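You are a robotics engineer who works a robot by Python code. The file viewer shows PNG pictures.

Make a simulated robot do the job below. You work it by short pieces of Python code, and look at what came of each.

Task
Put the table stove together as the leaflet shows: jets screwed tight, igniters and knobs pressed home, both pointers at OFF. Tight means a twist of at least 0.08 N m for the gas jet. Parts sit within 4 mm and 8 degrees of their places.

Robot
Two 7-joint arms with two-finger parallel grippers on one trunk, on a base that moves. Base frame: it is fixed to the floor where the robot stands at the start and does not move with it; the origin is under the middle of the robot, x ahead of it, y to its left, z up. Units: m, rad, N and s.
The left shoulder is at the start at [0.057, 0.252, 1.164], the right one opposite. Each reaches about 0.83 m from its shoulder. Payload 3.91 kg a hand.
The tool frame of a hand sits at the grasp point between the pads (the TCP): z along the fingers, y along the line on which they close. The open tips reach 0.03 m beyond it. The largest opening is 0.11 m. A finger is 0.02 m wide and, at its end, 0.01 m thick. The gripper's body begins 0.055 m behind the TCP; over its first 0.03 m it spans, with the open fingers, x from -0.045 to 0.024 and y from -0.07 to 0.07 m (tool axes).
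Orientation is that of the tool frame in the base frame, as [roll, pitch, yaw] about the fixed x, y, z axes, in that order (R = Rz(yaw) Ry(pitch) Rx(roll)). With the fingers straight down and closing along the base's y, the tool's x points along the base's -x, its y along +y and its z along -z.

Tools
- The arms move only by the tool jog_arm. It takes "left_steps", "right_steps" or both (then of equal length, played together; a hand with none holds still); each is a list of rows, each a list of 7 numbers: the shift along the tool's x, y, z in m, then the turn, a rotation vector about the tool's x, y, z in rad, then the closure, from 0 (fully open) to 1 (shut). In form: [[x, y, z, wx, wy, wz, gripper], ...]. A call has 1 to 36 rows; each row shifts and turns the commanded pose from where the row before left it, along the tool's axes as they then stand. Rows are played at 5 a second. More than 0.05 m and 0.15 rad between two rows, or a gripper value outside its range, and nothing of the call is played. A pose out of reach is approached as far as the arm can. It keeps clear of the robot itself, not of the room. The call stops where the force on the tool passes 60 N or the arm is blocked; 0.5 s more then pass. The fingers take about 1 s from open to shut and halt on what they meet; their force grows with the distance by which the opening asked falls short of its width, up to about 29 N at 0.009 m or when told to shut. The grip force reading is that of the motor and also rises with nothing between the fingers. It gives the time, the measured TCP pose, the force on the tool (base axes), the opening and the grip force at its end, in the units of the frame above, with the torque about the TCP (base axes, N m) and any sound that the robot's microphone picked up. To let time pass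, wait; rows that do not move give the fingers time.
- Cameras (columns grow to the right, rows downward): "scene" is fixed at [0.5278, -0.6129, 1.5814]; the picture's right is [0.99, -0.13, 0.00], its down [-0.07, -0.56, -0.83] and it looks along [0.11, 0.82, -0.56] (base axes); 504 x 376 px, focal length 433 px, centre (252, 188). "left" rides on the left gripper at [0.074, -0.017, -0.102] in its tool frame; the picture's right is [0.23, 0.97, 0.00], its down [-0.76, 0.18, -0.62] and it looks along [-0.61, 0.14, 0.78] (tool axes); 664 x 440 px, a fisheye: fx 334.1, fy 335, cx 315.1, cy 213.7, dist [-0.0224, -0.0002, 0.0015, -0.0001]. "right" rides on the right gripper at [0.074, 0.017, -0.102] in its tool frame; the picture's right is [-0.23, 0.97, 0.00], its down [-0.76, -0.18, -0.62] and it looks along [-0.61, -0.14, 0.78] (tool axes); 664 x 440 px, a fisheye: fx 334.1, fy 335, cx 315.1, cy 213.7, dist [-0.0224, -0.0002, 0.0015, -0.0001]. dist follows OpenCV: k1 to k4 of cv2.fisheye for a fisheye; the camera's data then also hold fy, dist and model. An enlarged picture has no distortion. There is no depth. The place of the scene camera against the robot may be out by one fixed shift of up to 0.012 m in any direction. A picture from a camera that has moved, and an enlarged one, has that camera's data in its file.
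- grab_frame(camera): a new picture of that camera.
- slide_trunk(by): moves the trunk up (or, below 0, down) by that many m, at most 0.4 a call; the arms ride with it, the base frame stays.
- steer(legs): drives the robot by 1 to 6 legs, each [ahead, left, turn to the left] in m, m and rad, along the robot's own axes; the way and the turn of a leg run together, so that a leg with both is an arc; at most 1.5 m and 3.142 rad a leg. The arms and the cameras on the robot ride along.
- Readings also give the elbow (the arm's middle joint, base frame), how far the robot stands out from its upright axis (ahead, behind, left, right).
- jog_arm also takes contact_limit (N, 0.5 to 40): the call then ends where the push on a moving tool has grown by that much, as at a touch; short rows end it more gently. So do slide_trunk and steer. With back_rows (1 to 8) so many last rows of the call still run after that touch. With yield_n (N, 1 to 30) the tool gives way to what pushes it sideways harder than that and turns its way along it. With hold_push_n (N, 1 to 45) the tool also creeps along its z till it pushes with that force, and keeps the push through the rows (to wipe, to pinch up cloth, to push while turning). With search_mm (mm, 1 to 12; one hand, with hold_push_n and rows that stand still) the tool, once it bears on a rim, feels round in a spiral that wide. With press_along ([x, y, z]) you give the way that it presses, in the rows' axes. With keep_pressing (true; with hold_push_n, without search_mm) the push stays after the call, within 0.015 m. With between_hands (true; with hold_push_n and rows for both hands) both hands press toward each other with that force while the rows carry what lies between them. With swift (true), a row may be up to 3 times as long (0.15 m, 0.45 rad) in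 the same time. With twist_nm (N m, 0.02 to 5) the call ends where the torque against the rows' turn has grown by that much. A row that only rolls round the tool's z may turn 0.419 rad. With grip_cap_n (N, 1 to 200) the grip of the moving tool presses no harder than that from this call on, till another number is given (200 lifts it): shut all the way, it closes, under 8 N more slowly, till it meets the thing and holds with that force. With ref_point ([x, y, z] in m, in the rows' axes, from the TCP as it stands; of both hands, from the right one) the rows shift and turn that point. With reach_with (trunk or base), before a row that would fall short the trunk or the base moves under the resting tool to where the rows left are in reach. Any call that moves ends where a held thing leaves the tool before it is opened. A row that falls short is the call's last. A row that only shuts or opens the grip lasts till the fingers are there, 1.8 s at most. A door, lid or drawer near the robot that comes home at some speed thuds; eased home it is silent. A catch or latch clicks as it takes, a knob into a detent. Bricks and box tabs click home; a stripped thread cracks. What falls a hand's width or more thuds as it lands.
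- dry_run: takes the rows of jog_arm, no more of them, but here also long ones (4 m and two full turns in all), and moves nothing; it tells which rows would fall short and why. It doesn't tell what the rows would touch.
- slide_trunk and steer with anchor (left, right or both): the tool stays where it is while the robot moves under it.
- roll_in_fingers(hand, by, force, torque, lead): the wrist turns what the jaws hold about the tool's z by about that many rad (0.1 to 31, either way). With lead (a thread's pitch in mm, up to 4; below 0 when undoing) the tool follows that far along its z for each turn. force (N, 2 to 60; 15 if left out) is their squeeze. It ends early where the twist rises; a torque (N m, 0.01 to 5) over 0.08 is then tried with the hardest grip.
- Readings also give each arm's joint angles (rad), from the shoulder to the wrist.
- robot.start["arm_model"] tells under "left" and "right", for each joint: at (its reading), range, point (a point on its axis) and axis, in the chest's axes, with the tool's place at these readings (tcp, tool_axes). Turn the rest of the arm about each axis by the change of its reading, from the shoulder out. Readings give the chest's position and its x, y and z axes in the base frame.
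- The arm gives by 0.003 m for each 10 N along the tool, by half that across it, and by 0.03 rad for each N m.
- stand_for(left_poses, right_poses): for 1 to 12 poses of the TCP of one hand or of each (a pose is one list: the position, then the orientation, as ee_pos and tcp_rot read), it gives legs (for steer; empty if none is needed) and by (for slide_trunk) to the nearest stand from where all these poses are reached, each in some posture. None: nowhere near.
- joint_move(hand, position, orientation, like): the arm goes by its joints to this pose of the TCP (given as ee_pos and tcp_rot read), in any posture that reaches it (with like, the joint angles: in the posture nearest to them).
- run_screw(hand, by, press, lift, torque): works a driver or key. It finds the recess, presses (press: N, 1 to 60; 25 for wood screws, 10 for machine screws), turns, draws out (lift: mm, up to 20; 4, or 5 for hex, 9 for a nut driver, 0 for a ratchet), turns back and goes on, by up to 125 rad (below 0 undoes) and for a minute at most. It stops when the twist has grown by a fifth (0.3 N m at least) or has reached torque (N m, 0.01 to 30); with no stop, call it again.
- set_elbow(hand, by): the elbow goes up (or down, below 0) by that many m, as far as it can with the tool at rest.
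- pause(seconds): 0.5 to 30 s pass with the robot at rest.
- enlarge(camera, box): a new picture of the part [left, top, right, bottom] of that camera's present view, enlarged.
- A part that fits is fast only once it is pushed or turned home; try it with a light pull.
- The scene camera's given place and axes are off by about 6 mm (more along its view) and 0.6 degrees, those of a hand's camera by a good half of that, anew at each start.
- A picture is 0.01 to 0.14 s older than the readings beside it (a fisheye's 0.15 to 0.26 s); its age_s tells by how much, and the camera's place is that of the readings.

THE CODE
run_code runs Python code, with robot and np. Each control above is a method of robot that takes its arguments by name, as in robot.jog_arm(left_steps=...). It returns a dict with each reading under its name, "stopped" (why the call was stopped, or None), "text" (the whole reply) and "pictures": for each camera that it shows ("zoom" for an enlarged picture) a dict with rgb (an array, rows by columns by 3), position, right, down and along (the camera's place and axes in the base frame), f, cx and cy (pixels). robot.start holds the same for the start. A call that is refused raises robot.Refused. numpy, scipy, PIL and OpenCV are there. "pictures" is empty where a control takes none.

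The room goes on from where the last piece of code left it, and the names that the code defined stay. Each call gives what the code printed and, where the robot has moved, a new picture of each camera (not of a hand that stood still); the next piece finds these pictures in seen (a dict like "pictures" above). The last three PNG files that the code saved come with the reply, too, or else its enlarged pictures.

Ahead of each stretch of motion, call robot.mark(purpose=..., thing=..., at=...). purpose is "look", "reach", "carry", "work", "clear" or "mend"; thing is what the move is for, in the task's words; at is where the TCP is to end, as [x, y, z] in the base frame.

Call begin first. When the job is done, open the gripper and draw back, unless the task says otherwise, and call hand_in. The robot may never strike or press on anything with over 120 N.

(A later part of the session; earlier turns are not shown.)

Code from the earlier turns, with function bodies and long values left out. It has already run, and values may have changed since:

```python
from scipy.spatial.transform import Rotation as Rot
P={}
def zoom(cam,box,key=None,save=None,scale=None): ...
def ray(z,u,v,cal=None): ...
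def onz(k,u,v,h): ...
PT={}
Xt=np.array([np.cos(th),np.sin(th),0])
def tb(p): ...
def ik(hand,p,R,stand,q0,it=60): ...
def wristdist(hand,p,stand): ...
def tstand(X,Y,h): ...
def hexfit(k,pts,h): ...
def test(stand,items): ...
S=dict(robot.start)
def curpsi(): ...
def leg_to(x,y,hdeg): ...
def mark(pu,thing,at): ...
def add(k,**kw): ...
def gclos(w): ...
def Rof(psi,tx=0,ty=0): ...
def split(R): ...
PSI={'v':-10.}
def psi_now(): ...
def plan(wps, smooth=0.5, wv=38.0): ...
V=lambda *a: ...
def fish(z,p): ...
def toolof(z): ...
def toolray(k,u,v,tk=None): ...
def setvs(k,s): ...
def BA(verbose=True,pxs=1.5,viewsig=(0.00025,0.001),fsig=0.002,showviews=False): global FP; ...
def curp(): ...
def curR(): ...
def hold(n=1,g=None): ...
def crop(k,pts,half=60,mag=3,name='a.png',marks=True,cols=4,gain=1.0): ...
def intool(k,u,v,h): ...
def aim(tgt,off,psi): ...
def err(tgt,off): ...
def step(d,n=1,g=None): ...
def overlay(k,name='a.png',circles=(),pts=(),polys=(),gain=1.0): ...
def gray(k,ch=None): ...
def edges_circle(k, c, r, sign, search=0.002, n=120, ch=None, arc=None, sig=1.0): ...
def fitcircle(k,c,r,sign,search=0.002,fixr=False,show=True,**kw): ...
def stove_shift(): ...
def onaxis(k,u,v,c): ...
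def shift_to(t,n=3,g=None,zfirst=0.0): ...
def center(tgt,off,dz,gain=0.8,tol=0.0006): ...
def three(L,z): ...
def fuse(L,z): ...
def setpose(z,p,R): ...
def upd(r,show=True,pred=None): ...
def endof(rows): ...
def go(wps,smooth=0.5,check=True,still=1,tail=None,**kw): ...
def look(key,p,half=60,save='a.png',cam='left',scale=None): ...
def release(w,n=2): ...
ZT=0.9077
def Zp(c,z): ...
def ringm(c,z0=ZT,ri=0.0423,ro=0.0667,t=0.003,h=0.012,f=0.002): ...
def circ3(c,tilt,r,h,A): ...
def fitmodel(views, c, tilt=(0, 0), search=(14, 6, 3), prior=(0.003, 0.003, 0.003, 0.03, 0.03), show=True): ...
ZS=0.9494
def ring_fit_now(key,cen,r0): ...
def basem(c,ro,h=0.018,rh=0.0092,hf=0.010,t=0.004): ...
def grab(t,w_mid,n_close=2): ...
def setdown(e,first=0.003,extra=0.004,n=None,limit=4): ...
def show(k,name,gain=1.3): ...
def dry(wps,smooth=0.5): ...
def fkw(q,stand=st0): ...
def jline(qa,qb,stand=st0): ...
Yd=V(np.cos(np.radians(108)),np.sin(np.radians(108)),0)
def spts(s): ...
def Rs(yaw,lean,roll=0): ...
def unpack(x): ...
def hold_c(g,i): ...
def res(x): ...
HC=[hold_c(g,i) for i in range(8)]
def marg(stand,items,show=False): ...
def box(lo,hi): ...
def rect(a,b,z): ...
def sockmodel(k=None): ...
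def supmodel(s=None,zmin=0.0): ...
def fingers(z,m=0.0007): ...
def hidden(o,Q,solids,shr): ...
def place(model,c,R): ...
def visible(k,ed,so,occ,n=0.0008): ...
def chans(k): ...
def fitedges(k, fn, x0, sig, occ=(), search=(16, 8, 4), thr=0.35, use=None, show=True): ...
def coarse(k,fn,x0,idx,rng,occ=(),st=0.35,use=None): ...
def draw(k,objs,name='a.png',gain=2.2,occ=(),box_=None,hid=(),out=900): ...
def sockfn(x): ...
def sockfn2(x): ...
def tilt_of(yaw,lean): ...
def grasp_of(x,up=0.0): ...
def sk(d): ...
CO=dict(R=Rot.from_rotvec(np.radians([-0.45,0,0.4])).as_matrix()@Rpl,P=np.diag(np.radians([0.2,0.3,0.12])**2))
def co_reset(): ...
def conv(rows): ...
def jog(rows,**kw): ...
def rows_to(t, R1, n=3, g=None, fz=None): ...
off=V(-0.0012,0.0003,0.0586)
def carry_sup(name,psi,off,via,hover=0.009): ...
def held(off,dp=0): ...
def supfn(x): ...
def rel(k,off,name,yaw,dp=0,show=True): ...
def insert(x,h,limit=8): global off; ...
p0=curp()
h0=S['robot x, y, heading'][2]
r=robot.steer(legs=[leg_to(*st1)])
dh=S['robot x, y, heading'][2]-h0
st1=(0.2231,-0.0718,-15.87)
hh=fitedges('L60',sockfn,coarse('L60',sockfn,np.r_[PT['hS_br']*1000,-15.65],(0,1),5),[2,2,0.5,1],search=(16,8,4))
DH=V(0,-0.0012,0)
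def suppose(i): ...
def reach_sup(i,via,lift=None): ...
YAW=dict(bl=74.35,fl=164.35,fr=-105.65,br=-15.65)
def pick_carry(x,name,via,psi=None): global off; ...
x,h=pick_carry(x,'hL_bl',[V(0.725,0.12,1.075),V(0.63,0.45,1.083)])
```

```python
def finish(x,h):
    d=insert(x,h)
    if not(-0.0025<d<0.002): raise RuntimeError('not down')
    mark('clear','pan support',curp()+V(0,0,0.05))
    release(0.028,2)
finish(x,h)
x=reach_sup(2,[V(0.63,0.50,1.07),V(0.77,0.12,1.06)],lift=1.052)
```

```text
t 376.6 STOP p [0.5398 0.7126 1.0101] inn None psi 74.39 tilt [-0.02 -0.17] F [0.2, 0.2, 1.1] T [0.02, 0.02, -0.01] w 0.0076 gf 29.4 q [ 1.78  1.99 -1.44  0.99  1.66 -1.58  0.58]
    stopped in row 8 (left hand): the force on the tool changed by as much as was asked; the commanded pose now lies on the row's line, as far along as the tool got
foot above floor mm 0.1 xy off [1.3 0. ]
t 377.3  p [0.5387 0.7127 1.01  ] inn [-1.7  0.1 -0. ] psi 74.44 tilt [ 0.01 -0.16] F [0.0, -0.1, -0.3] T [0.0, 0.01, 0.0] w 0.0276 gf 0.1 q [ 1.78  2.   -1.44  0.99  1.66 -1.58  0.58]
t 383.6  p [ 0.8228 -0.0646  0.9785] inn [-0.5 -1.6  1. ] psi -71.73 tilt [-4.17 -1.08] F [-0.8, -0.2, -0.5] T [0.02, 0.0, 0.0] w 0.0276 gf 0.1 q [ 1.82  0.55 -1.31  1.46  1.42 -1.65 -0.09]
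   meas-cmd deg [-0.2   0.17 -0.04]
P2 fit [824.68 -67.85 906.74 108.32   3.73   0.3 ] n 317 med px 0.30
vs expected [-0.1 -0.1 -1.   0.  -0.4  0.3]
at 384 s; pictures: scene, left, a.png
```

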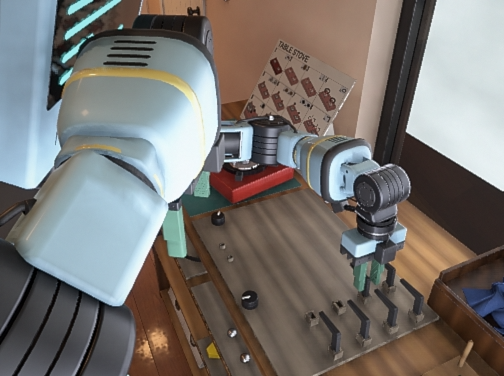

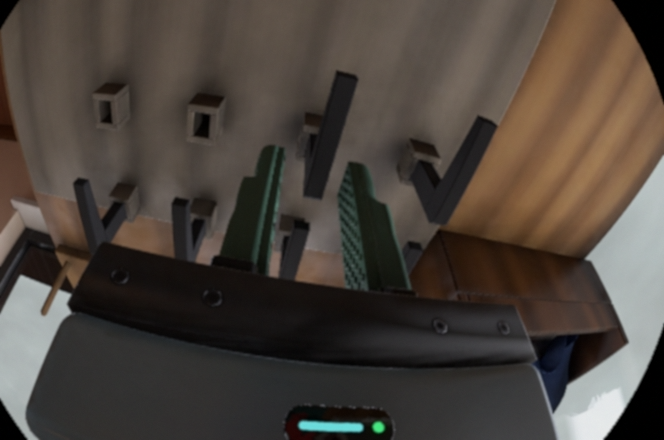

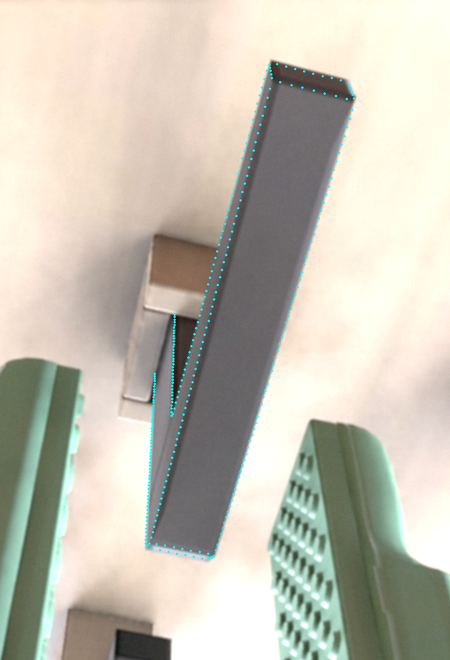

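```python
print('elbow',S['left_elbow'])
p0=curp();hv=Zp(PT['hL_fl'],1.034)
d=dry([dict(p=p0+V(0,0,0.06)),dict(p=V(0.74,0.14,1.075),psi=-10,tilt=(0,0)),dict(p=V(0.61,0.45,1.083),psi=85),dict(p=Zp(hv,1.078),psi=164.35),dict(p=hv-V(0,0,0.025))])
if 'every row is in reach' in d['text']:
    x,h=pick_carry(x,'hL_fl',[V(0.74,0.14,1.075),V(0.61,0.45,1.083)])
    print('elbow',S['left_elbow'])
```

```text
elbow [0.6699, 0.2151, 1.1255]
19 every row is in reach
t 385.6  p [ 0.8232 -0.0627  0.9664] inn [-0.4  2.1 -0.4] psi -71.73 tilt [-4.14 -1.05] F [0.1, 0.5, -0.6] T [0.05, -0.01, 0.0] w 0.0077 gf 29.0 q [ 1.79  0.55 -1.31  1.46  1.4  -1.63 -0.1 ]
off [-0.0009  0.0003  0.0593]
t 394.9  p [0.4381 0.6545 1.0327] inn [ 0.3 -0.5 -0. ] psi 164.31 tilt [ 0.01 -0.25] F [-0.1, 0.1, -0.8] T [-0.01, 0.02, -0.04] w 0.0077 gf 28.7 q [ 1.78  2.39 -1.44  1.49  1.72 -1.57  2.26]
   meas-cmd deg [-0.16 -0.08 -0.07]
ChL_fl fit [437.02 654.85 974.04 -15.66   0.49   0.2 ] n 197 med px 0.27
ChL_fl fit [435.32 654.93 965.32 163.57] n 114 med px 1.19
foot in tool [-1.35  0.04 58.68] foot-socket [ 1.7  -0.08  8.71] in socket axes [1.66 0.39 8.71] yaw err 0.76 lean,roll [0.49 0.2 ]
elbow [0.2013, 0.4525, 1.217]
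at 395 s; pictures: scene, left, a.png
```

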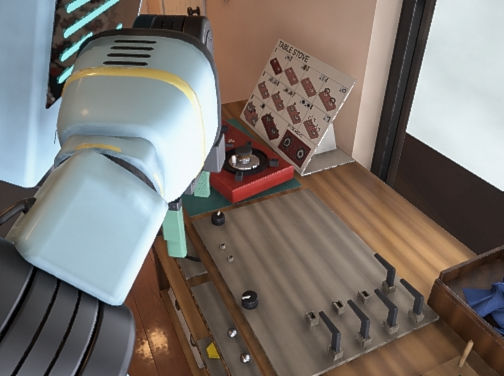

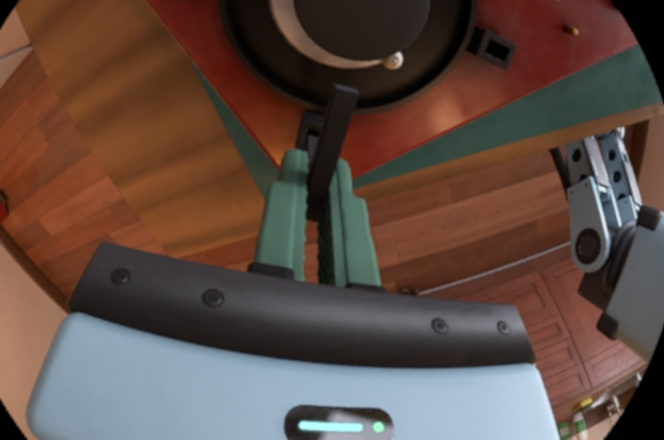

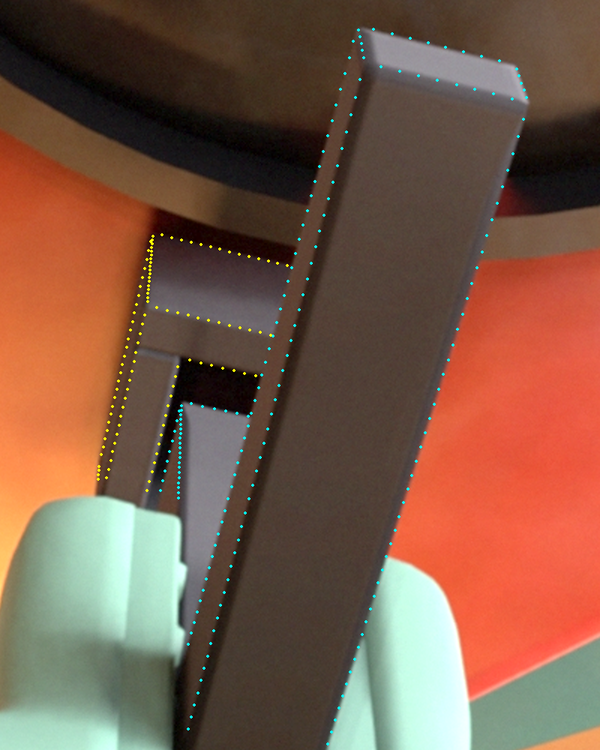

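```python
finish(x,h)
x=reach_sup(3,[V(0.61,0.45,1.072),V(0.78,0.17,1.06)],lift=1.052)
print('elbow',S['left_elbow'])
```

```text
t 397.2 STOP p [0.4368 0.6548 1.0084] inn None psi 164.22 tilt [-0.15 -0.17] F [-0.7, -1.7, 0.2] T [-0.07, 0.03, -0.02] w 0.0077 gf 28.9 q [ 1.81  2.39 -1.51  1.5   1.7  -1.52  2.25]
    stopped in row 8 (left hand): the force on the tool changed by as much as was asked; the commanded pose now lies on the row's line, as far along as the tool got
foot above floor mm 0.3 xy off [0.3 0.1]
t 398.0  p [0.4367 0.6552 1.008 ] inn [-0.1  0.5 -0.6] psi 164.29 tilt [ 0.29 -0.24] F [0.5, -0.5, 0.3] T [0.01, 0.06, -0.01] w 0.0278 gf 0.0 q [ 1.81  2.39 -1.51  1.5   1.7  -1.52  2.26]
t 406.9  p [ 0.8838 -0.0452  0.9762] inn [ 2.  -1.5 -1.3] psi -71.42 tilt [-3.87 -1.32] F [0.7, 0.3, 0.3] T [0.02, 0.01, 0.02] w 0.0278 gf 0.2 q [ 1.82  0.48 -1.27  1.18  1.37 -1.66 -0.31]
   meas-cmd deg [ 0.11 -0.12  0.15]
P3 fit [885.15 -48.33 907.11 108.29   4.07   0.07] n 320 med px 0.37
vs expected [ 1.8  0.1 -0.6 -0.  -0.   0.1]
elbow [0.6745, 0.1971, 1.1247]
at 407 s; pictures: scene, left, a.png
```

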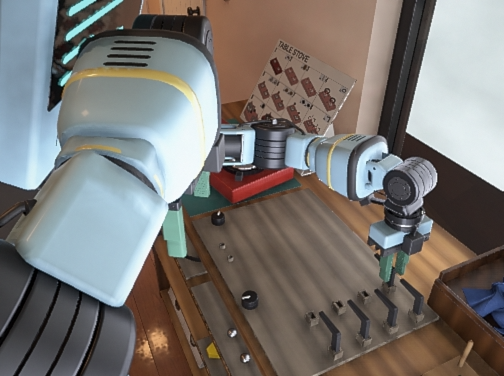

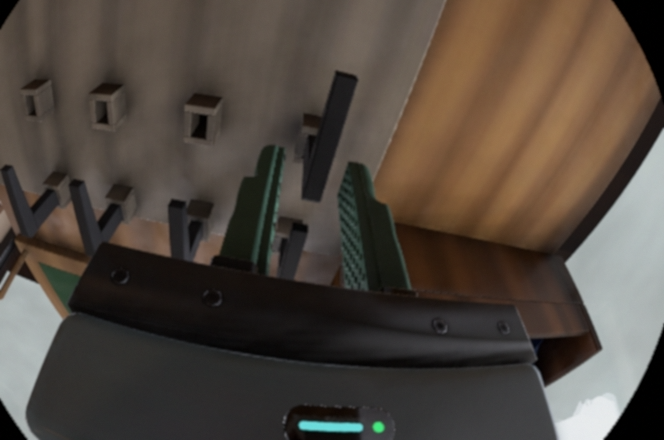

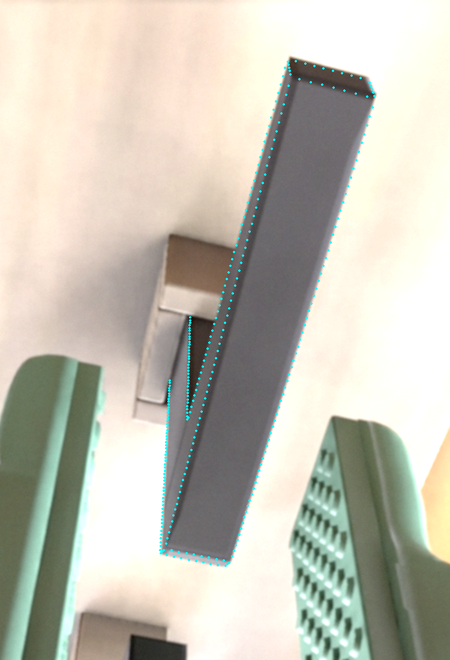

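```python
look('Pbox',V(0.97,-0.10,0.95),90,None)
b0=onz('S25',1098,478,0.902);print('box corner',b0,tb(b0))
o,d=ray(P['S25'],1160,292);ts=np.linspace(0.5,1.2,701);Q=o+ts[:,None]*d;j=np.linalg.norm(Q[:,:2]-b0[:2],axis=1).argmin();print('top',Q[j])
o,d=ray(P['S25'],1205,232);Q=o+ts[:,None]*d;j=np.linalg.norm(Q[:,:2]-(b0+0.012*Xt)[:2],axis=1).argmin();print('top2',Q[j], 'sup7',tb(HC[7]))
x,h=pick_carry(x,'hL_br',[V(0.80,0.14,1.075),V(0.67,0.44,1.083)])
```

```text
box corner [ 0.9469 -0.0869  0.902 ] [ 0.8737 -0.3753  0.902 ]
top [ 0.9463 -0.0864  0.9714]
top2 [ 0.9564 -0.082   0.9869] sup7 [ 0.8258 -0.3953  0.9077]
t 408.9  p [ 0.8826 -0.0437  0.968 ] inn [-1.5  0.9  1.6] psi -71.41 tilt [-3.83 -1.32] F [0.6, -0.9, -0.2] T [-0.04, -0.01, 0.02] w 0.0074 gf 29.1 q [ 1.81  0.49 -1.27  1.19  1.36 -1.64 -0.31]
off [-0.0009  0.0003  0.0608]
t 415.0  p [0.5963 0.6093 1.0314] inn [-0.5  1.3 -2.8] psi -16.22 tilt [-0.07 -0.23] F [-0.5, 0.0, -0.9] T [0.02, -0.02, -0.03] w 0.0074 gf 28.7 q [ 1.76  2.04 -1.34  1.43  1.66 -1.62 -0.6 ]
   meas-cmd deg [ 0.13 -0.31 -0.39]
ChL_br fit [598.4  608.8  970.91 163.84   1.17   0.07] n 198 med px 0.40
ChL_br fit [597.11 608.17 965.31 -15.98] n 124 med px 0.59
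foot in tool [-1.95  0.1  60.5 ] foot-socket [1.29 0.64 5.6 ] in socket axes [-1.06 -0.97  5.6 ] yaw err -0.18 lean,roll [1.17 0.07]
at 415 s; pictures: scene, left, a.png
```

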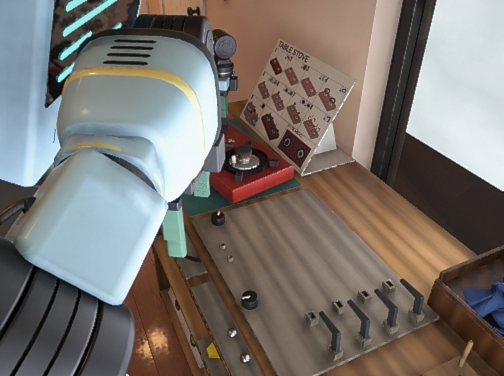

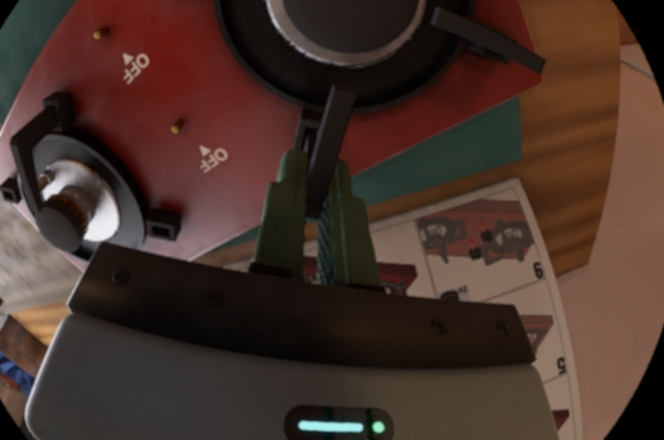

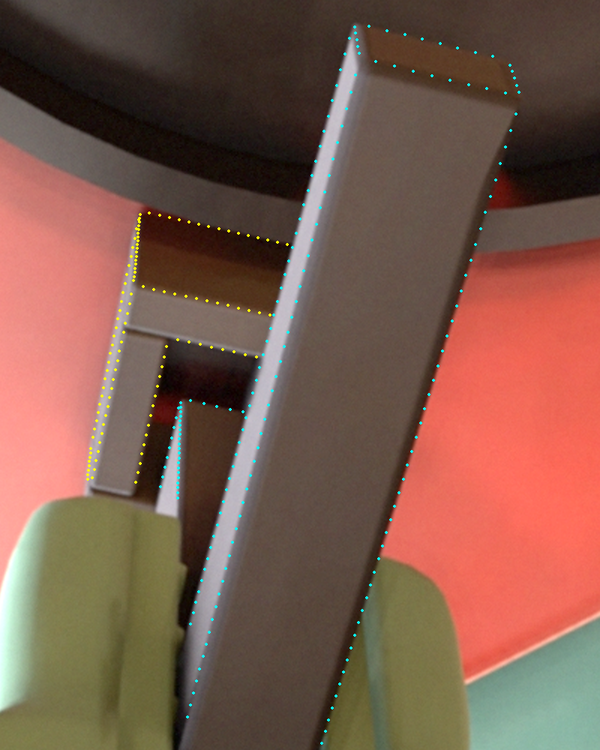

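```python
finish(x,h)
DH=V(0.0007,-0.0012,0)
x=reach_sup(7,[V(0.67,0.44,1.07),V(0.82,0.10,1.06)],lift=1.052)
print('elbow',S['left_elbow'])
```

```text
t 416.9  p [0.595  0.6084 1.0094] inn None psi -16.19 tilt [ 0.09 -0.31] F [0.0, 2.4, 5.1] T [0.09, 0.0, 0.02] w 0.0074 gf 28.8 q [ 1.78  2.05 -1.4   1.45  1.67 -1.56 -0.59]
foot above floor mm -0.5 xy off [ 0.1 -0.1]
t 418.1  p [0.5949 0.6085 1.0095] inn [-0.1  0.1  0.1] psi -16.17 tilt [ 0.21 -0.33] F [0.1, -0.8, -0.1] T [0.03, -0.03, 0.03] w 0.0275 gf 0.1 q [ 1.78  2.05 -1.4   1.46  1.66 -1.56 -0.59]
t 424.2  p [ 0.9043 -0.1174  0.9761] inn [-2.4  0.2 -1.4] psi -71.31 tilt [-4.47 -1.09] F [0.0, 0.3, 0.5] T [0.01, 0.0, -0.01] w 0.0275 gf 0.1 q [ 1.89  0.22 -1.32  0.81  1.38 -1.6  -0.4 ]
   meas-cmd deg [-0.23 -0.14  0.09]
P7 fit [ 908.35 -122.21  907.3   108.36    3.69    0.23] n 316 med px 0.34
vs expected [ 0.   0.1 -0.4  0.1 -0.4  0.2]
elbow [0.6762, 0.1069, 1.1412]
at 424 s; pictures: scene, left, a.png
```

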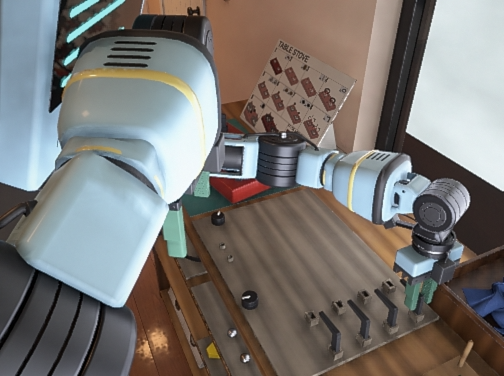

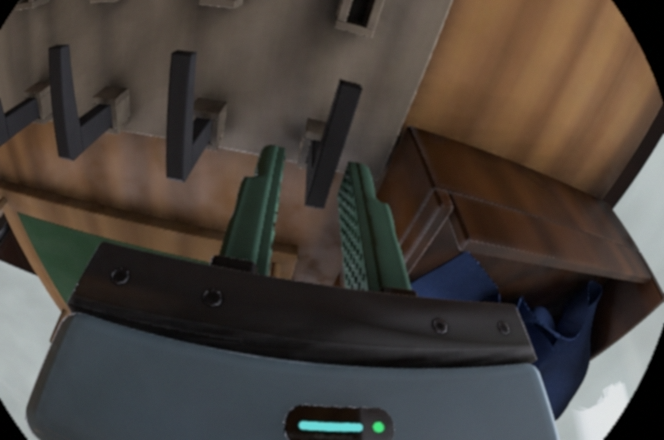

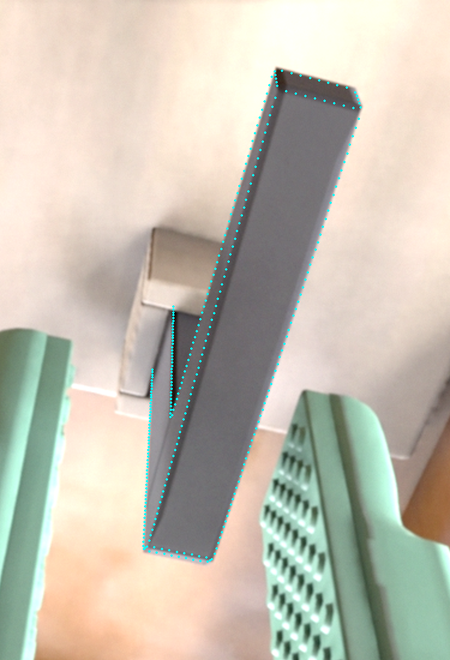

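```python
def insert(x,h,limit=8):
    global off
    off=curR().T@(x[:3]/1000-curp())
    e=(x[:3]-h[:3])/1000+V(0,0,0.016)
    r=setdown(e,first=0.003,extra=0.006,n=7,limit=limit)
    f=curp()+curR()@off;print('foot above floor mm %.1f'%((f[2]-ZS)*1000),'xy off',np.round((f[:2]*1000-h[:2]),1));return f[2]-ZS
x,h=pick_carry(x,'hL_fr',[V(0.81,0.06,1.072),V(0.64,0.37,1.088)])
print('elbow',S['left_elbow'])
```

```text
t 426.2  p [ 0.9069 -0.1183  0.9669] inn [-0.3  0.4 -0.5] psi -71.34 tilt [-4.46 -1.  ] F [0.5, 0.2, -0.4] T [0.0, -0.02, -0.03] w 0.0077 gf 28.8 q [ 1.88  0.2  -1.32  0.77  1.37 -1.58 -0.42]
off [0.0005 0.0003 0.0595]
t 432.7  p [0.4954 0.552  1.0321] inn [ 1.9  1.4 -0.8] psi -105.49 tilt [0.16 0.18] F [-0.2, -0.2, -0.7] T [0.05, -0.02, 0.04] w 0.0077 gf 29.1 q [ 1.84  2.38 -1.39  1.87  1.69 -1.62 -2.06]
   meas-cmd deg [-0.04  0.14  0.26]
ChL_fr fit [495.38 552.44 974.05  74.32   0.36   0.22] n 208 med px 0.48
ChL_fr fit [ 494.28  550.4   965.4  -105.7 ] n 120 med px 1.02
foot in tool [ 0.27  0.05 58.05] foot-socket [1.1  2.04 8.65] in socket axes [ 2.26 -0.51  8.65] yaw err 0.01 lean,roll [0.36 0.22]
elbow [0.2003, 0.4547, 1.2024]
at 433 s; pictures: scene, left, a.png
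```

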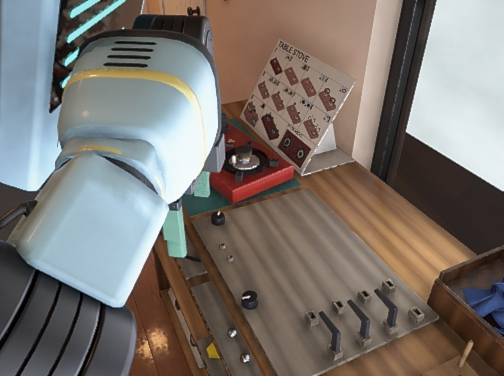

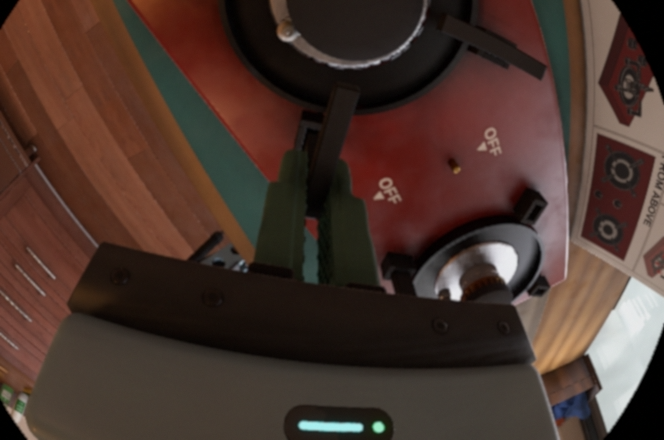

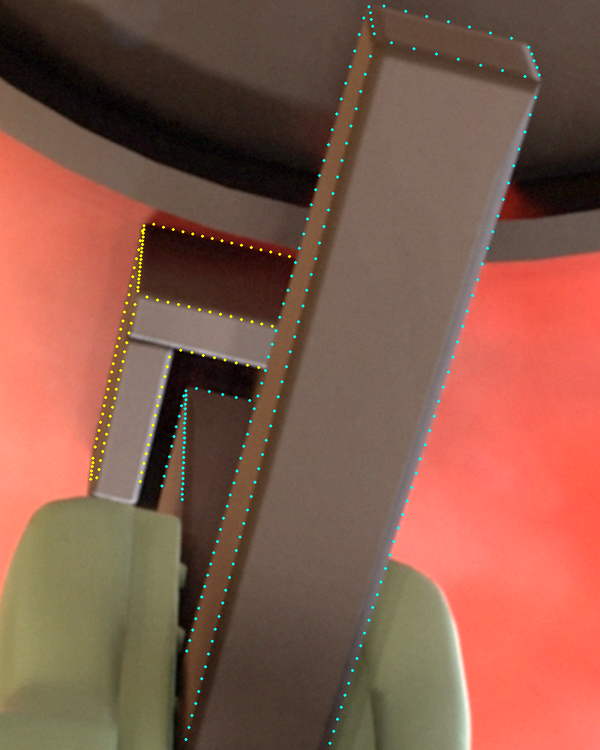

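```python
x[:3]+=curR()@V(-0.3,0,0.7)
finish(x,h)
x=reach_sup(6,[V(0.64,0.37,1.07),V(0.79,0.03,1.055)],lift=1.052)
print('elbow',S['left_elbow'])
```

```text
t 435.1 STOP p [0.4942 0.5496 1.0081] inn None psi -105.48 tilt [0.25 0.37] F [-1.9, 0.9, 1.4] T [0.04, 0.11, -0.03] w 0.0077 gf 29.0 q [ 1.87  2.39 -1.46  1.89  1.65 -1.58 -2.05]
    stopped in row 8 (left hand): the force on the tool changed by as much as was asked; the commanded pose now lies on the row's line, as far along as the tool got
foot above floor mm -0.0 xy off [-0.5 -0.5]
t 435.9  p [0.4945 0.5497 1.0079] inn [ 0.5  0.  -0.3] psi -105.49 tilt [ 0.17 -0.18] F [-0.2, 0.4, -0.1] T [0.0, 0.02, -0.02] w 0.0275 gf 0.1 q [ 1.88  2.39 -1.46  1.9   1.66 -1.57 -2.06]
t 441.9  p [ 0.8494 -0.1364  0.9778] inn [1.2 0.4 0.3] psi -72.13 tilt [-3.8  -0.97] F [-0.4, -0.4, 0.1] T [-0.01, -0.03, 0.01] w 0.0275 gf 0.1 q [ 1.89  0.3  -1.38  1.13  1.43 -1.61 -0.17]
   meas-cmd deg [ 0.08  0.06 -0.2 ]
P6 fit [ 849.97 -141.31  906.97  108.2     4.04    0.04] n 315 med px 0.33
vs expected [ 0.2  0.2 -0.7 -0.1 -0.1  0. ]
elbow [0.6786, 0.1306, 1.1407]
at 442 s; pictures: scene, left, a.png
```

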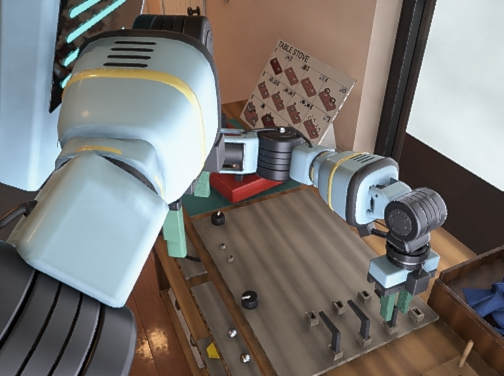

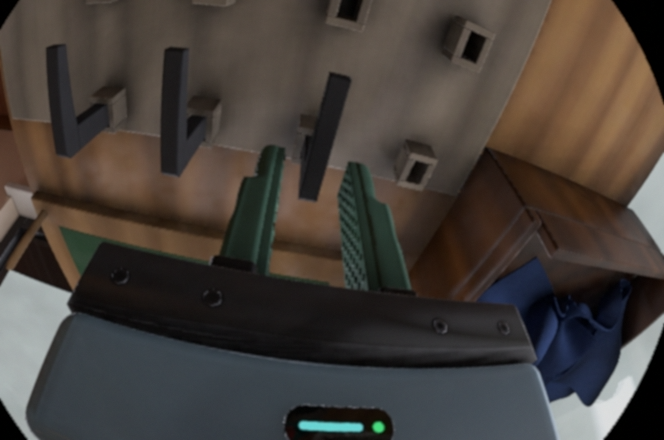

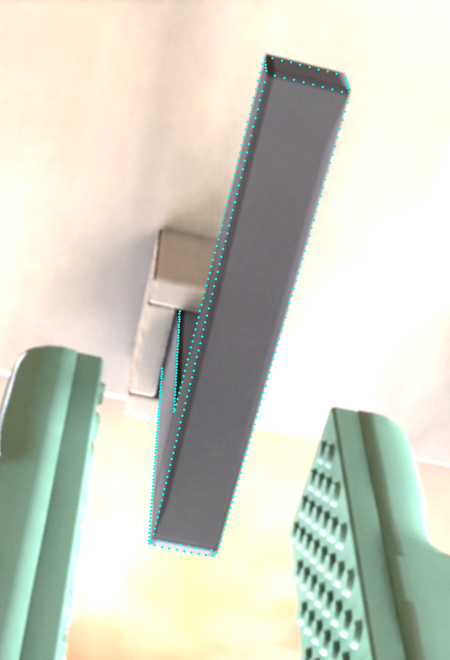

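```python
x,h=pick_carry(x,'hS_bl',[V(0.79,0.05,1.072),V(0.70,0.34,1.082)])
print('elbow',S['left_elbow'])
```

```text
t 443.9  p [ 0.8483 -0.1383  0.9673] inn [-0.1 -1.3  0.6] psi -72.08 tilt [-3.84 -1.  ] F [-1.0, -0.2, 0.6] T [0.02, 0.02, 0.01] w 0.0075 gf 29.5 q [ 1.87  0.3  -1.38  1.13  1.42 -1.6  -0.16]
off [0.0008 0.0003 0.06  ]
t 450.2  p [0.6602 0.4938 1.0324] inn [-1. -1. -1.] psi 74.21 tilt [-0.05 -0.07] F [-0.4, 0.2, -0.5] T [0.01, -0.03, -0.01] w 0.0075 gf 28.8 q [ 2.    1.9  -1.43  1.71  1.59 -1.73  1.38]
   meas-cmd deg [ 0.02 -0.04 -0.32]
ChS_bl fit [ 660.35  494.04  972.43 -105.67    1.05    0.19] n 207 med px 0.37
ChS_bl fit [662.39 493.65 965.32  74.71] n 135 med px 1.05
foot in tool [-0.32  0.04 59.99] foot-socket [-2.04  0.39  7.11] in socket axes [ 0.17 -2.07  7.11] yaw err -0.38 lean,roll [1.05 0.19]
elbow [0.3573, 0.4902, 1.1709]
at 450 s; pictures: scene, left, a.png
```

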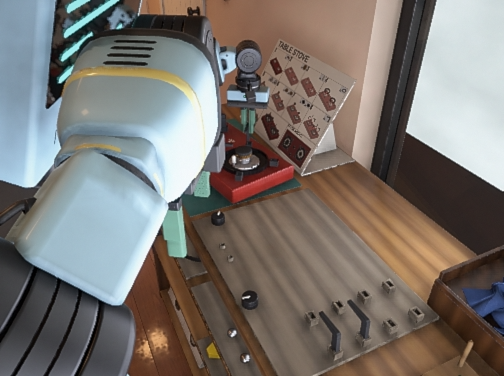

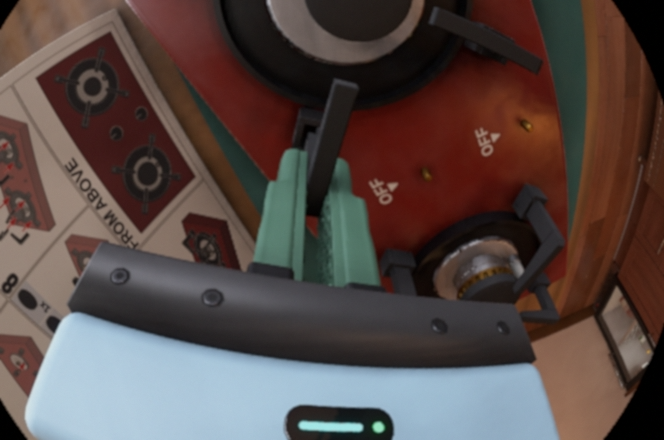

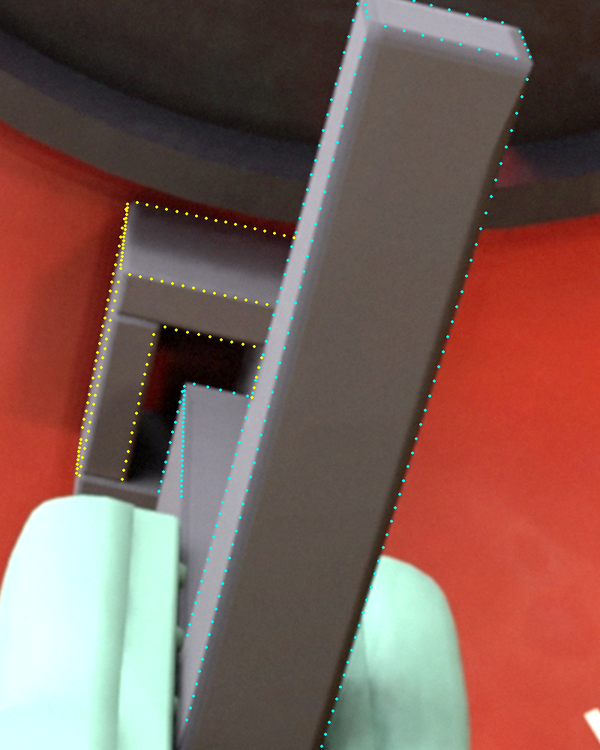

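```python
finish(x,h)
x=reach_sup(5,[V(0.69,0.36,1.068),V(0.755,0.02,1.055)],lift=1.052)
print('elbow',S['left_elbow'])
```

```text
t 452.6 STOP p [0.6618 0.4938 1.0099] inn None psi 74.21 tilt [ 0.06 -0.07] F [0.3, 0.7, 0.0] T [0.0, 0.0, 0.0] w 0.0075 gf 28.8 q [ 1.97  1.91 -1.48  1.71  1.58 -1.66  1.38]
    stopped in row 8 (left hand): the force on the tool changed by as much as was asked; the commanded pose now lies on the row's line, as far along as the tool got
foot above floor mm 0.5 xy off [-0.5  0.5]
t 453.4  p [0.6618 0.4937 1.0099] inn [ 0.  -0.1 -0. ] psi 74.21 tilt [ 0.06 -0.07] F [-0.1, 0.6, 0.2] T [0.01, 0.02, 0.0] w 0.0276 gf 0.2 q [ 1.97  1.91 -1.48  1.72  1.58 -1.66  1.38]
t 459.4  p [ 0.7891 -0.1562  0.9766] inn [-0.5 -0.2 -0.9] psi -71.41 tilt [-3.96 -1.23] F [-0.4, 0.1, 0.1] T [-0.02, 0.02, -0.01] w 0.0276 gf 0.0 q [ 1.9   0.34 -1.46  1.38  1.48 -1.57  0.07]
   meas-cmd deg [ 0.02  0.05 -0.01]
P5 fit [ 790.32 -160.43  907.23  108.35    3.45    0.38] n 314 med px 0.31
vs expected [-0.9  0.4 -0.5  0.  -0.7  0.4]
elbow [0.676, 0.1459, 1.1465]
at 459 s; pictures: scene, left, a.png
```

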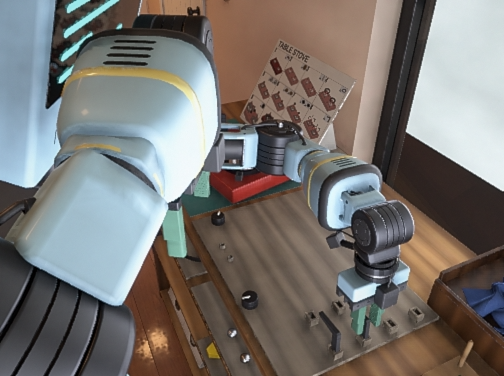

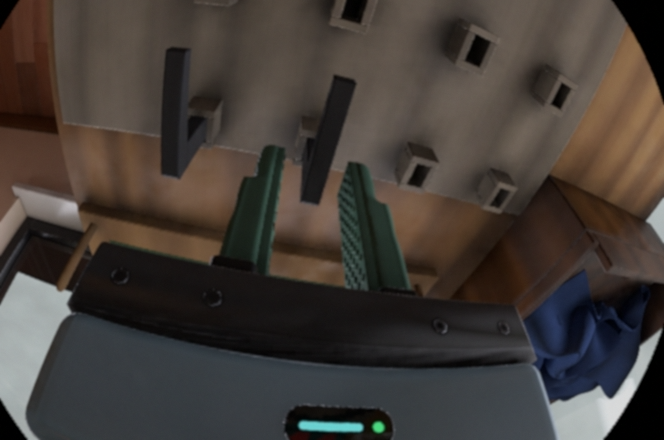

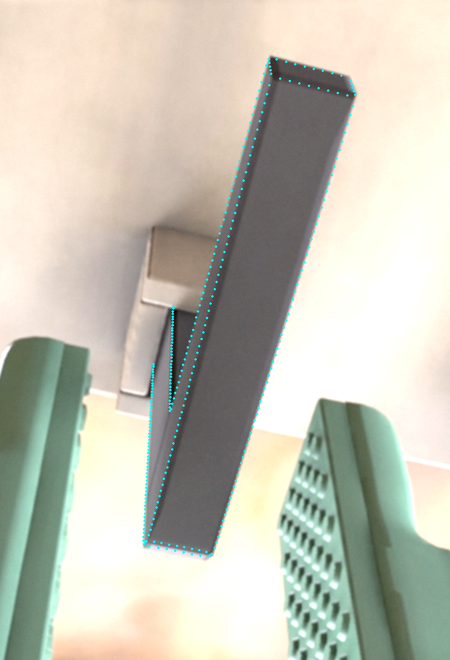

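```python
x,h=pick_carry(x,'hS_br',[V(0.76,0.02,1.068),V(0.728,0.27,1.078)])
print('elbow',S['left_elbow'])
```

```text
t 461.4  p [ 0.7899 -0.1567  0.9677] inn [0.9 0.4 0.9] psi -71.41 tilt [-3.95 -1.23] F [-0.6, -0.2, -0.2] T [-0.01, 0.02, -0.05] w 0.0075 gf 28.7 q [ 1.89  0.34 -1.46  1.38  1.47 -1.56  0.06]
off [0.0007 0.0003 0.0604]
t 466.7  p [0.7186 0.3886 1.0333] inn [ 0.3 -1.1 -0.5] psi -15.84 tilt [ 0.17 -0.12] F [-0.5, -0.1, -0.4] T [-0.03, -0.06, 0.03] w 0.0075 gf 29.0 q [ 1.86  1.69 -1.3   1.81  1.62 -1.71  0.12]
   meas-cmd deg [ 0.2  -0.06 -0.2 ]
ChS_br fit [718.25 388.95 972.82 164.27  -0.38  -0.02] n 210 med px 0.58
ChS_br fit [719.97 389.79 965.32 -15.83] n 122 med px 0.96
foot in tool [ 0.54  0.03 60.45] foot-socket [-1.72 -0.84  7.49] in socket axes [1.43 1.27 7.49] yaw err 0.10 lean,roll [-0.38 -0.02]
elbow [0.426, 0.478, 1.1779]
at 467 s; pictures: scene, left, a.png
```

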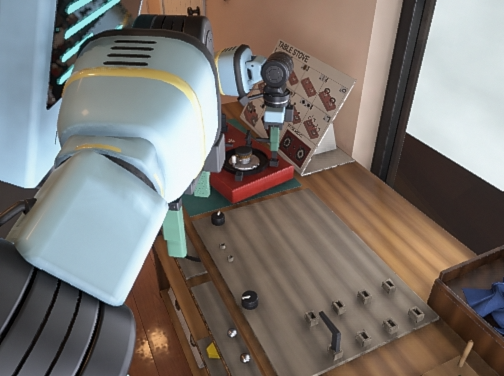

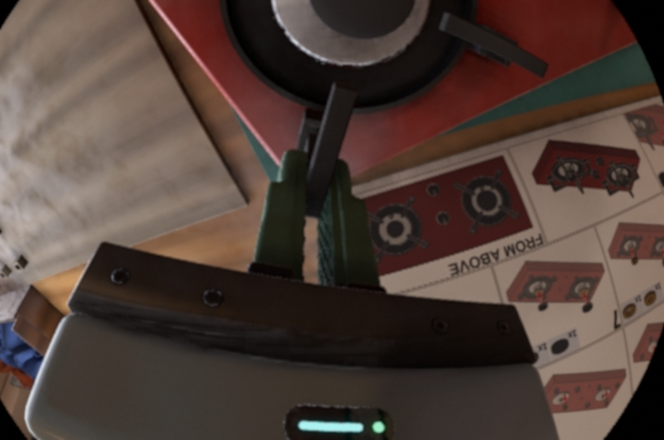

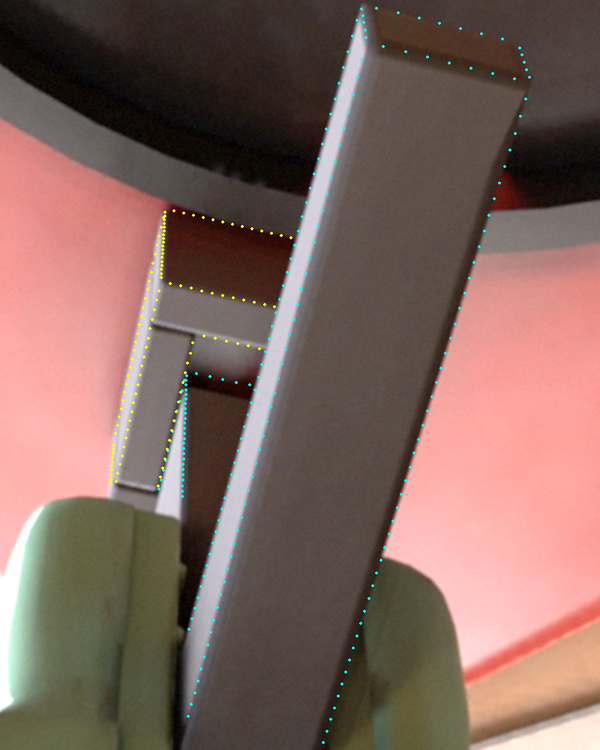

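```python
x[:3]+=curR()@V(-1.05,0,0)
finish(x,h)
DH=V(0,-0.0010,0)
x=reach_sup(4,[V(0.718,0.28,1.062),V(0.718,0.0,1.05)],lift=1.052)
print('elbow',S['left_elbow'])
```

```text
t 469.0 STOP p [0.7187 0.39   1.0087] inn None psi -15.83 tilt [ 0.18 -0.11] F [0.6, 0.6, 1.0] T [0.0, 0.0, -0.02] w 0.0075 gf 29.0 q [ 1.82  1.7  -1.34  1.81  1.6  -1.64  0.12]
    stopped in row 8 (left hand): the force on the tool changed by as much as was asked; the commanded pose now lies on the row's line, as far along as the tool got
foot above floor mm -1.1 xy off [-0.6  0.3]
t 469.7  p [0.7191 0.39   1.0088] inn [ 0.7 -0.1  0.2] psi -15.81 tilt [ 0.18 -0.13] F [0.2, -0.3, 0.5] T [0.02, 0.03, -0.02] w 0.0276 gf 0.1 q [ 1.82  1.7  -1.34  1.81  1.6  -1.64  0.12]
t 474.8  p [ 0.7307 -0.1734  0.9782] inn [0.4 1.7 0.7] psi -71.54 tilt [-4.14 -1.33] F [0.1, -0.3, 0.6] T [0.0, 0.01, -0.01] w 0.0276 gf 0.1 q [ 1.84  0.32 -1.39  1.57  1.42 -1.63  0.25]
   meas-cmd deg [-0.03 -0.09 -0.01]
P4 fit [ 731.74 -179.44  906.81  108.36    3.44    0.29] n 315 med px 0.33
vs expected [-0.2  0.4 -0.9  0.1 -0.7  0.3]
elbow [0.6764, 0.1401, 1.1307]
at 475 s; pictures: scene, left, a.png
```

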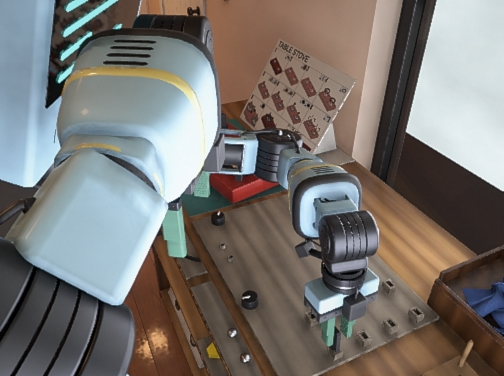

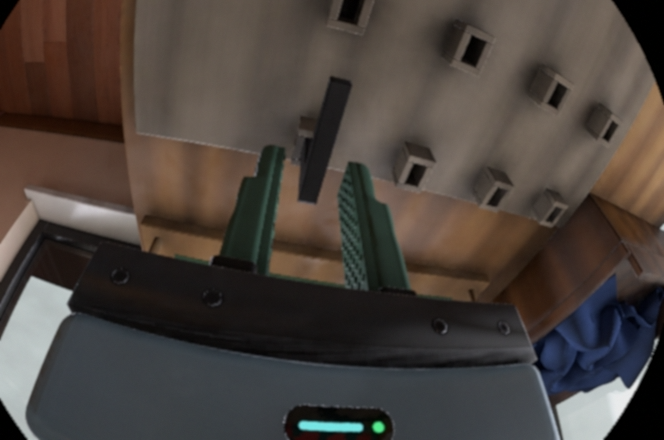

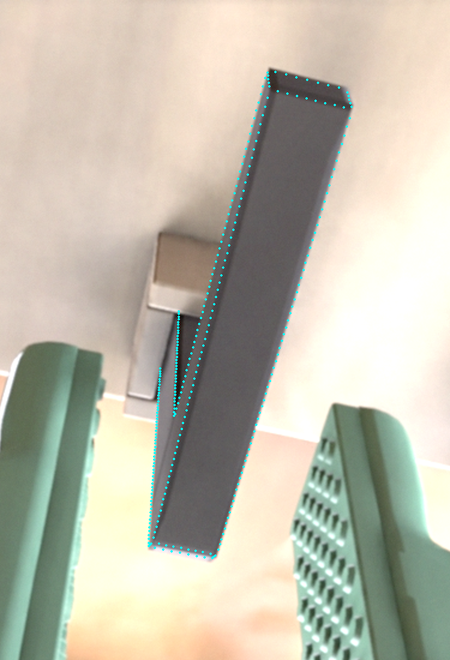

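```python
x,h=pick_carry(x,'hS_fr',[V(0.69,0.0,1.065),V(0.64,0.22,1.075)])
print('elbow',S['left_elbow'])
```

```text
t 476.8  p [ 0.7306 -0.1766  0.9664] inn [-0.  -0.8 -0.4] psi -71.61 tilt [-4.13 -1.22] F [-0.4, 0.1, 0.5] T [0.0, 0.05, -0.02] w 0.0076 gf 28.8 q [ 1.82  0.31 -1.4   1.56  1.4  -1.61  0.25]
off [0.0014 0.0003 0.0593]
t 481.9  p [0.6139 0.3298 1.0332] inn [-0.9 -1.2  0.5] psi -105.67 tilt [ 0.01 -0.07] F [0.1, -0.1, -0.5] T [-0.02, -0.02, 0.0] w 0.0076 gf 29.1 q [ 1.9   1.92 -1.32  2.27  1.7  -1.69 -1.2 ]
   meas-cmd deg [-0.02 -0.05 -0.12]
ChS_fr fit [613.45 330.86 975.5   74.15   0.63   0.78] n 209 med px 1.33
ChS_fr fit [ 614.99  331.63  965.35 -105.7 ] n 134 med px 1.13
foot in tool [ 0.85 -0.79 57.71] foot-socket [-1.54 -0.77 10.15] in socket axes [-1.16  1.27 10.15] yaw err -0.15 lean,roll [0.63 0.78]
elbow [0.3516, 0.4858, 1.1842]
at 482 s; pictures: scene, left, a.png
```

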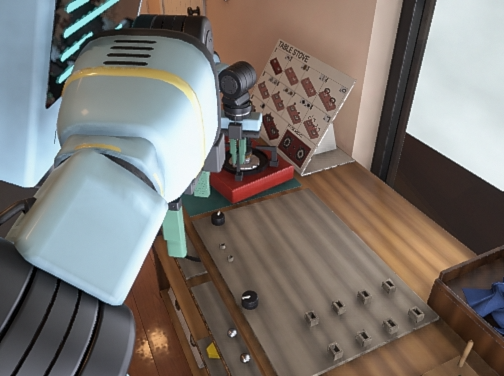

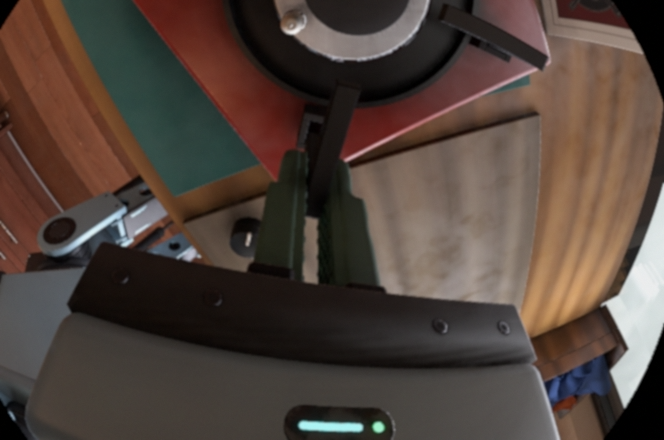

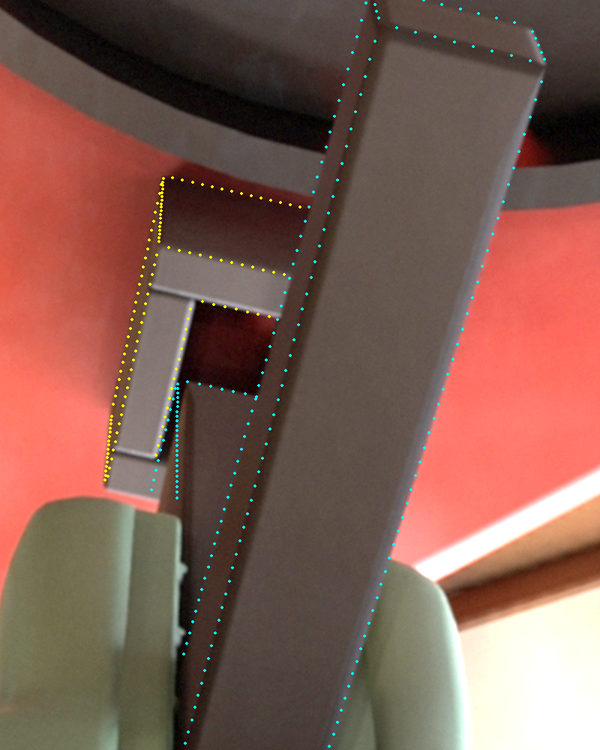

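```python
x[:3]=(curp()+curR()@V(0.0005,0.00005,0.0586))*1000
finish(x,h)
st2=(st1[0]-0.085,st1[1]-0.025,-15.87)
its=[('knobA',V(0.5516,0.2133,0.944),72),('knobAup',V(0.5516,0.2133,1.06),72),('knobB',V(0.596,-0.049,0.944),40),('spinB',Zp(PT['spinB'],1.04),29),('spinF',Zp(PT['spinF'],1.04),-121)]
m=marg(st2,its,True)
print({k:np.round(PT[k],4) for k in PT if k.startswith(('knob','spin','off'))})
```

```text
t 484.3 STOP p [0.6145 0.331  1.0074] inn None psi -105.66 tilt [ 0.09 -0.15] F [0.6, -0.1, 0.4] T [0.02, -0.02, -0.02] w 0.0076 gf 29.3 q [ 1.87  1.92 -1.38  2.28  1.66 -1.61 -1.21]
    stopped in row 8 (left hand): the force on the tool changed by as much as was asked; the commanded pose now lies on the row's line, as far along as the tool got
foot above floor mm -0.6 xy off [-0.2 -0.1]
t 485.1  p [0.6145 0.331  1.0073] inn [-0.   0.  -0.1] psi -105.66 tilt [ 0.09 -0.15] F [-0.4, -0.7, 0.0] T [-0.02, -0.04, -0.02] w 0.0274 gf 0.0 q [ 1.87  1.92 -1.38  2.28  1.66 -1.61 -1.21]
  knobA      72 [ 1.88  1.66 -1.58  2.35  1.49 -1.48  2.23] e 0.000 wd 0.303 m 0.16 j4 elb [0.35 0.45 1.16]
  knobAup    72 [ 2.07  1.62 -1.34  2.31  1.79 -1.81  2.25] e 0.000 wd 0.313 m 0.20 j4 elb [0.36 0.45 1.17]
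  knobB      40 [ 1.96  0.77 -1.63  2.07  1.51 -1.51  2.28] e 0.000 wd 0.379 m 0.44 j4 elb [0.57 0.26 1.15]
  spinB      29 [ 1.88  1.86 -1.3   1.46  1.58 -1.74  0.38] e 0.000 wd 0.518 m 0.27 j6 elb [0.29 0.46 1.18]
  spinF    -121 [ 1.81  2.1  -1.3   1.8   1.69 -1.67 -2.12] e 0.000 wd 0.446 m 0.34 j6 elb [0.21 0.46 1.2 ]
{'knobA_in': array([0.5516, 0.2133, 0.9282]), 'knobB_in': array([ 0.5962, -0.0487,  0.9283]), 'spinF': array([0.5163, 0.4883, 0.9595]), 'offF': array([0.5337, 0.4983, 0.9494]), 'knobB_out': array([ 0.5821, -0.0513,  0.9283]), 'knobA_out': array([0.5559, 0.2269, 0.9282]), 'offB': array([0.6034, 0.5372, 0.9494]), 'spinB': array([0.5861, 0.5274, 0.9594])}
at 485 s; pictures: scene, left
```

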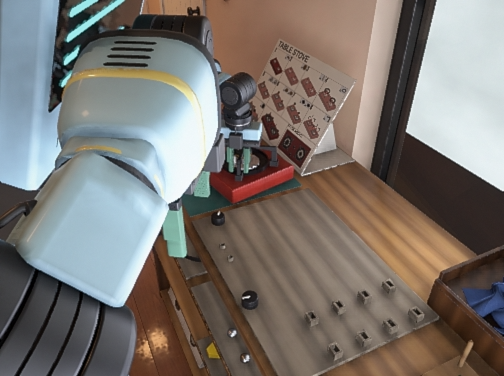

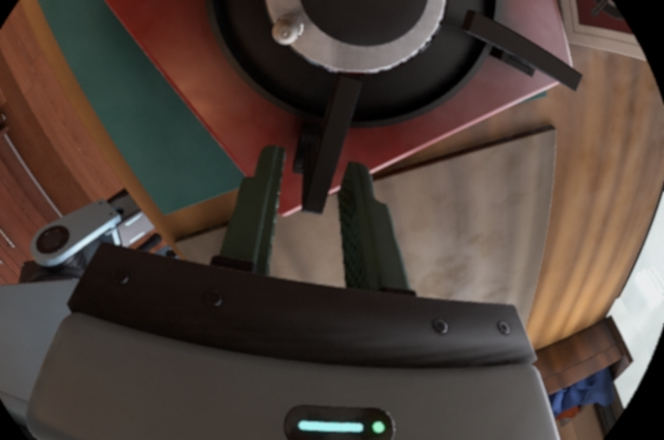

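```python
p0=curp()
go([dict(p=Zp(p0,1.045),v=0.12),dict(p=V(0.618,0.315,1.06),psi=-100)],still=0)
cs=V(0.5516,0.2133,0.928)
mark('reach','knob',Zp(cs,0.943))
h0=S['robot x, y, heading'][2]
r=robot.steer(legs=[leg_to(*st2)]);upd(r)
dh=S['robot x, y, heading'][2]-h0;print(S['robot x, y, heading'],st2)
CO['R']=Rot.from_rotvec([0,0,dh]).as_matrix()@CO['R'];CO['P']=CO['P']+np.eye(3)*np.radians(0.2)**2;PSI['v']+=np.degrees(dh)
go([dict(p=Zp(cs,1.02),psi=-78,w=0.048,tilt=(0,0)),dict(p=Zp(cs,0.972),psi=-75,v=0.12)],still=3)
print('elbow',S['left_elbow'])
look('K1',cs,80,None)
c,r_=fitcircle('K1',cs,0.0168,0,0.003,arc=(-140,20))
overlay('K1','a.png',circles=[(c,r_),(Zp(c,ZT),0.017)],gain=1.8)
print(curR().T@(c-curp()))
zoom('scene',[165,100,305,205],'S30','b.png');
```

```text
t 486.6  p [0.6172 0.3156 1.06  ] inn [-1.   0.9 -0. ] psi -100.00 tilt [ 0.12 -0.12] F [0.0, 0.5, -1.0] T [0.0, 0.03, -0.01] w 0.0274 gf 0.1 q [ 1.9   1.86 -1.2   2.26  1.77 -1.77 -1.04]
t 488.3  p [0.5307 0.2916 1.0605] inn None psi -99.87 tilt [ 0.08 -0.08] F [-0.4, 0.0, -0.1] T [-0.03, 0.03, -0.01] w 0.0274 gf 0.0 q [ 1.9   1.86 -1.2   2.26  1.77 -1.77 -1.04]
[0.1361, -0.0983, -0.272] (0.1381, -0.0968, -15.87)
t 490.5  p [0.5507 0.2129 0.972 ] inn [-1.1 -0.5  0. ] psi -74.89 tilt [ 0.08 -0.1 ] F [-0.6, -0.2, -0.9] T [-0.01, -0.03, 0.02] w 0.0475 gf 0.0 q [ 1.7   1.65 -1.32  2.35  1.57 -1.54 -0.33]
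   meas-cmd deg [ 0.12 -0.19 -0.1 ]
elbow [0.3543, 0.4495, 1.1725]
K1 c [551.13 212.87 928.  ] r 15.14 inl 116/120 rms 0.03
[-0.0002  0.0003  0.044 ]
at 491 s; pictures: scene, right, left, a.png, b.png
```

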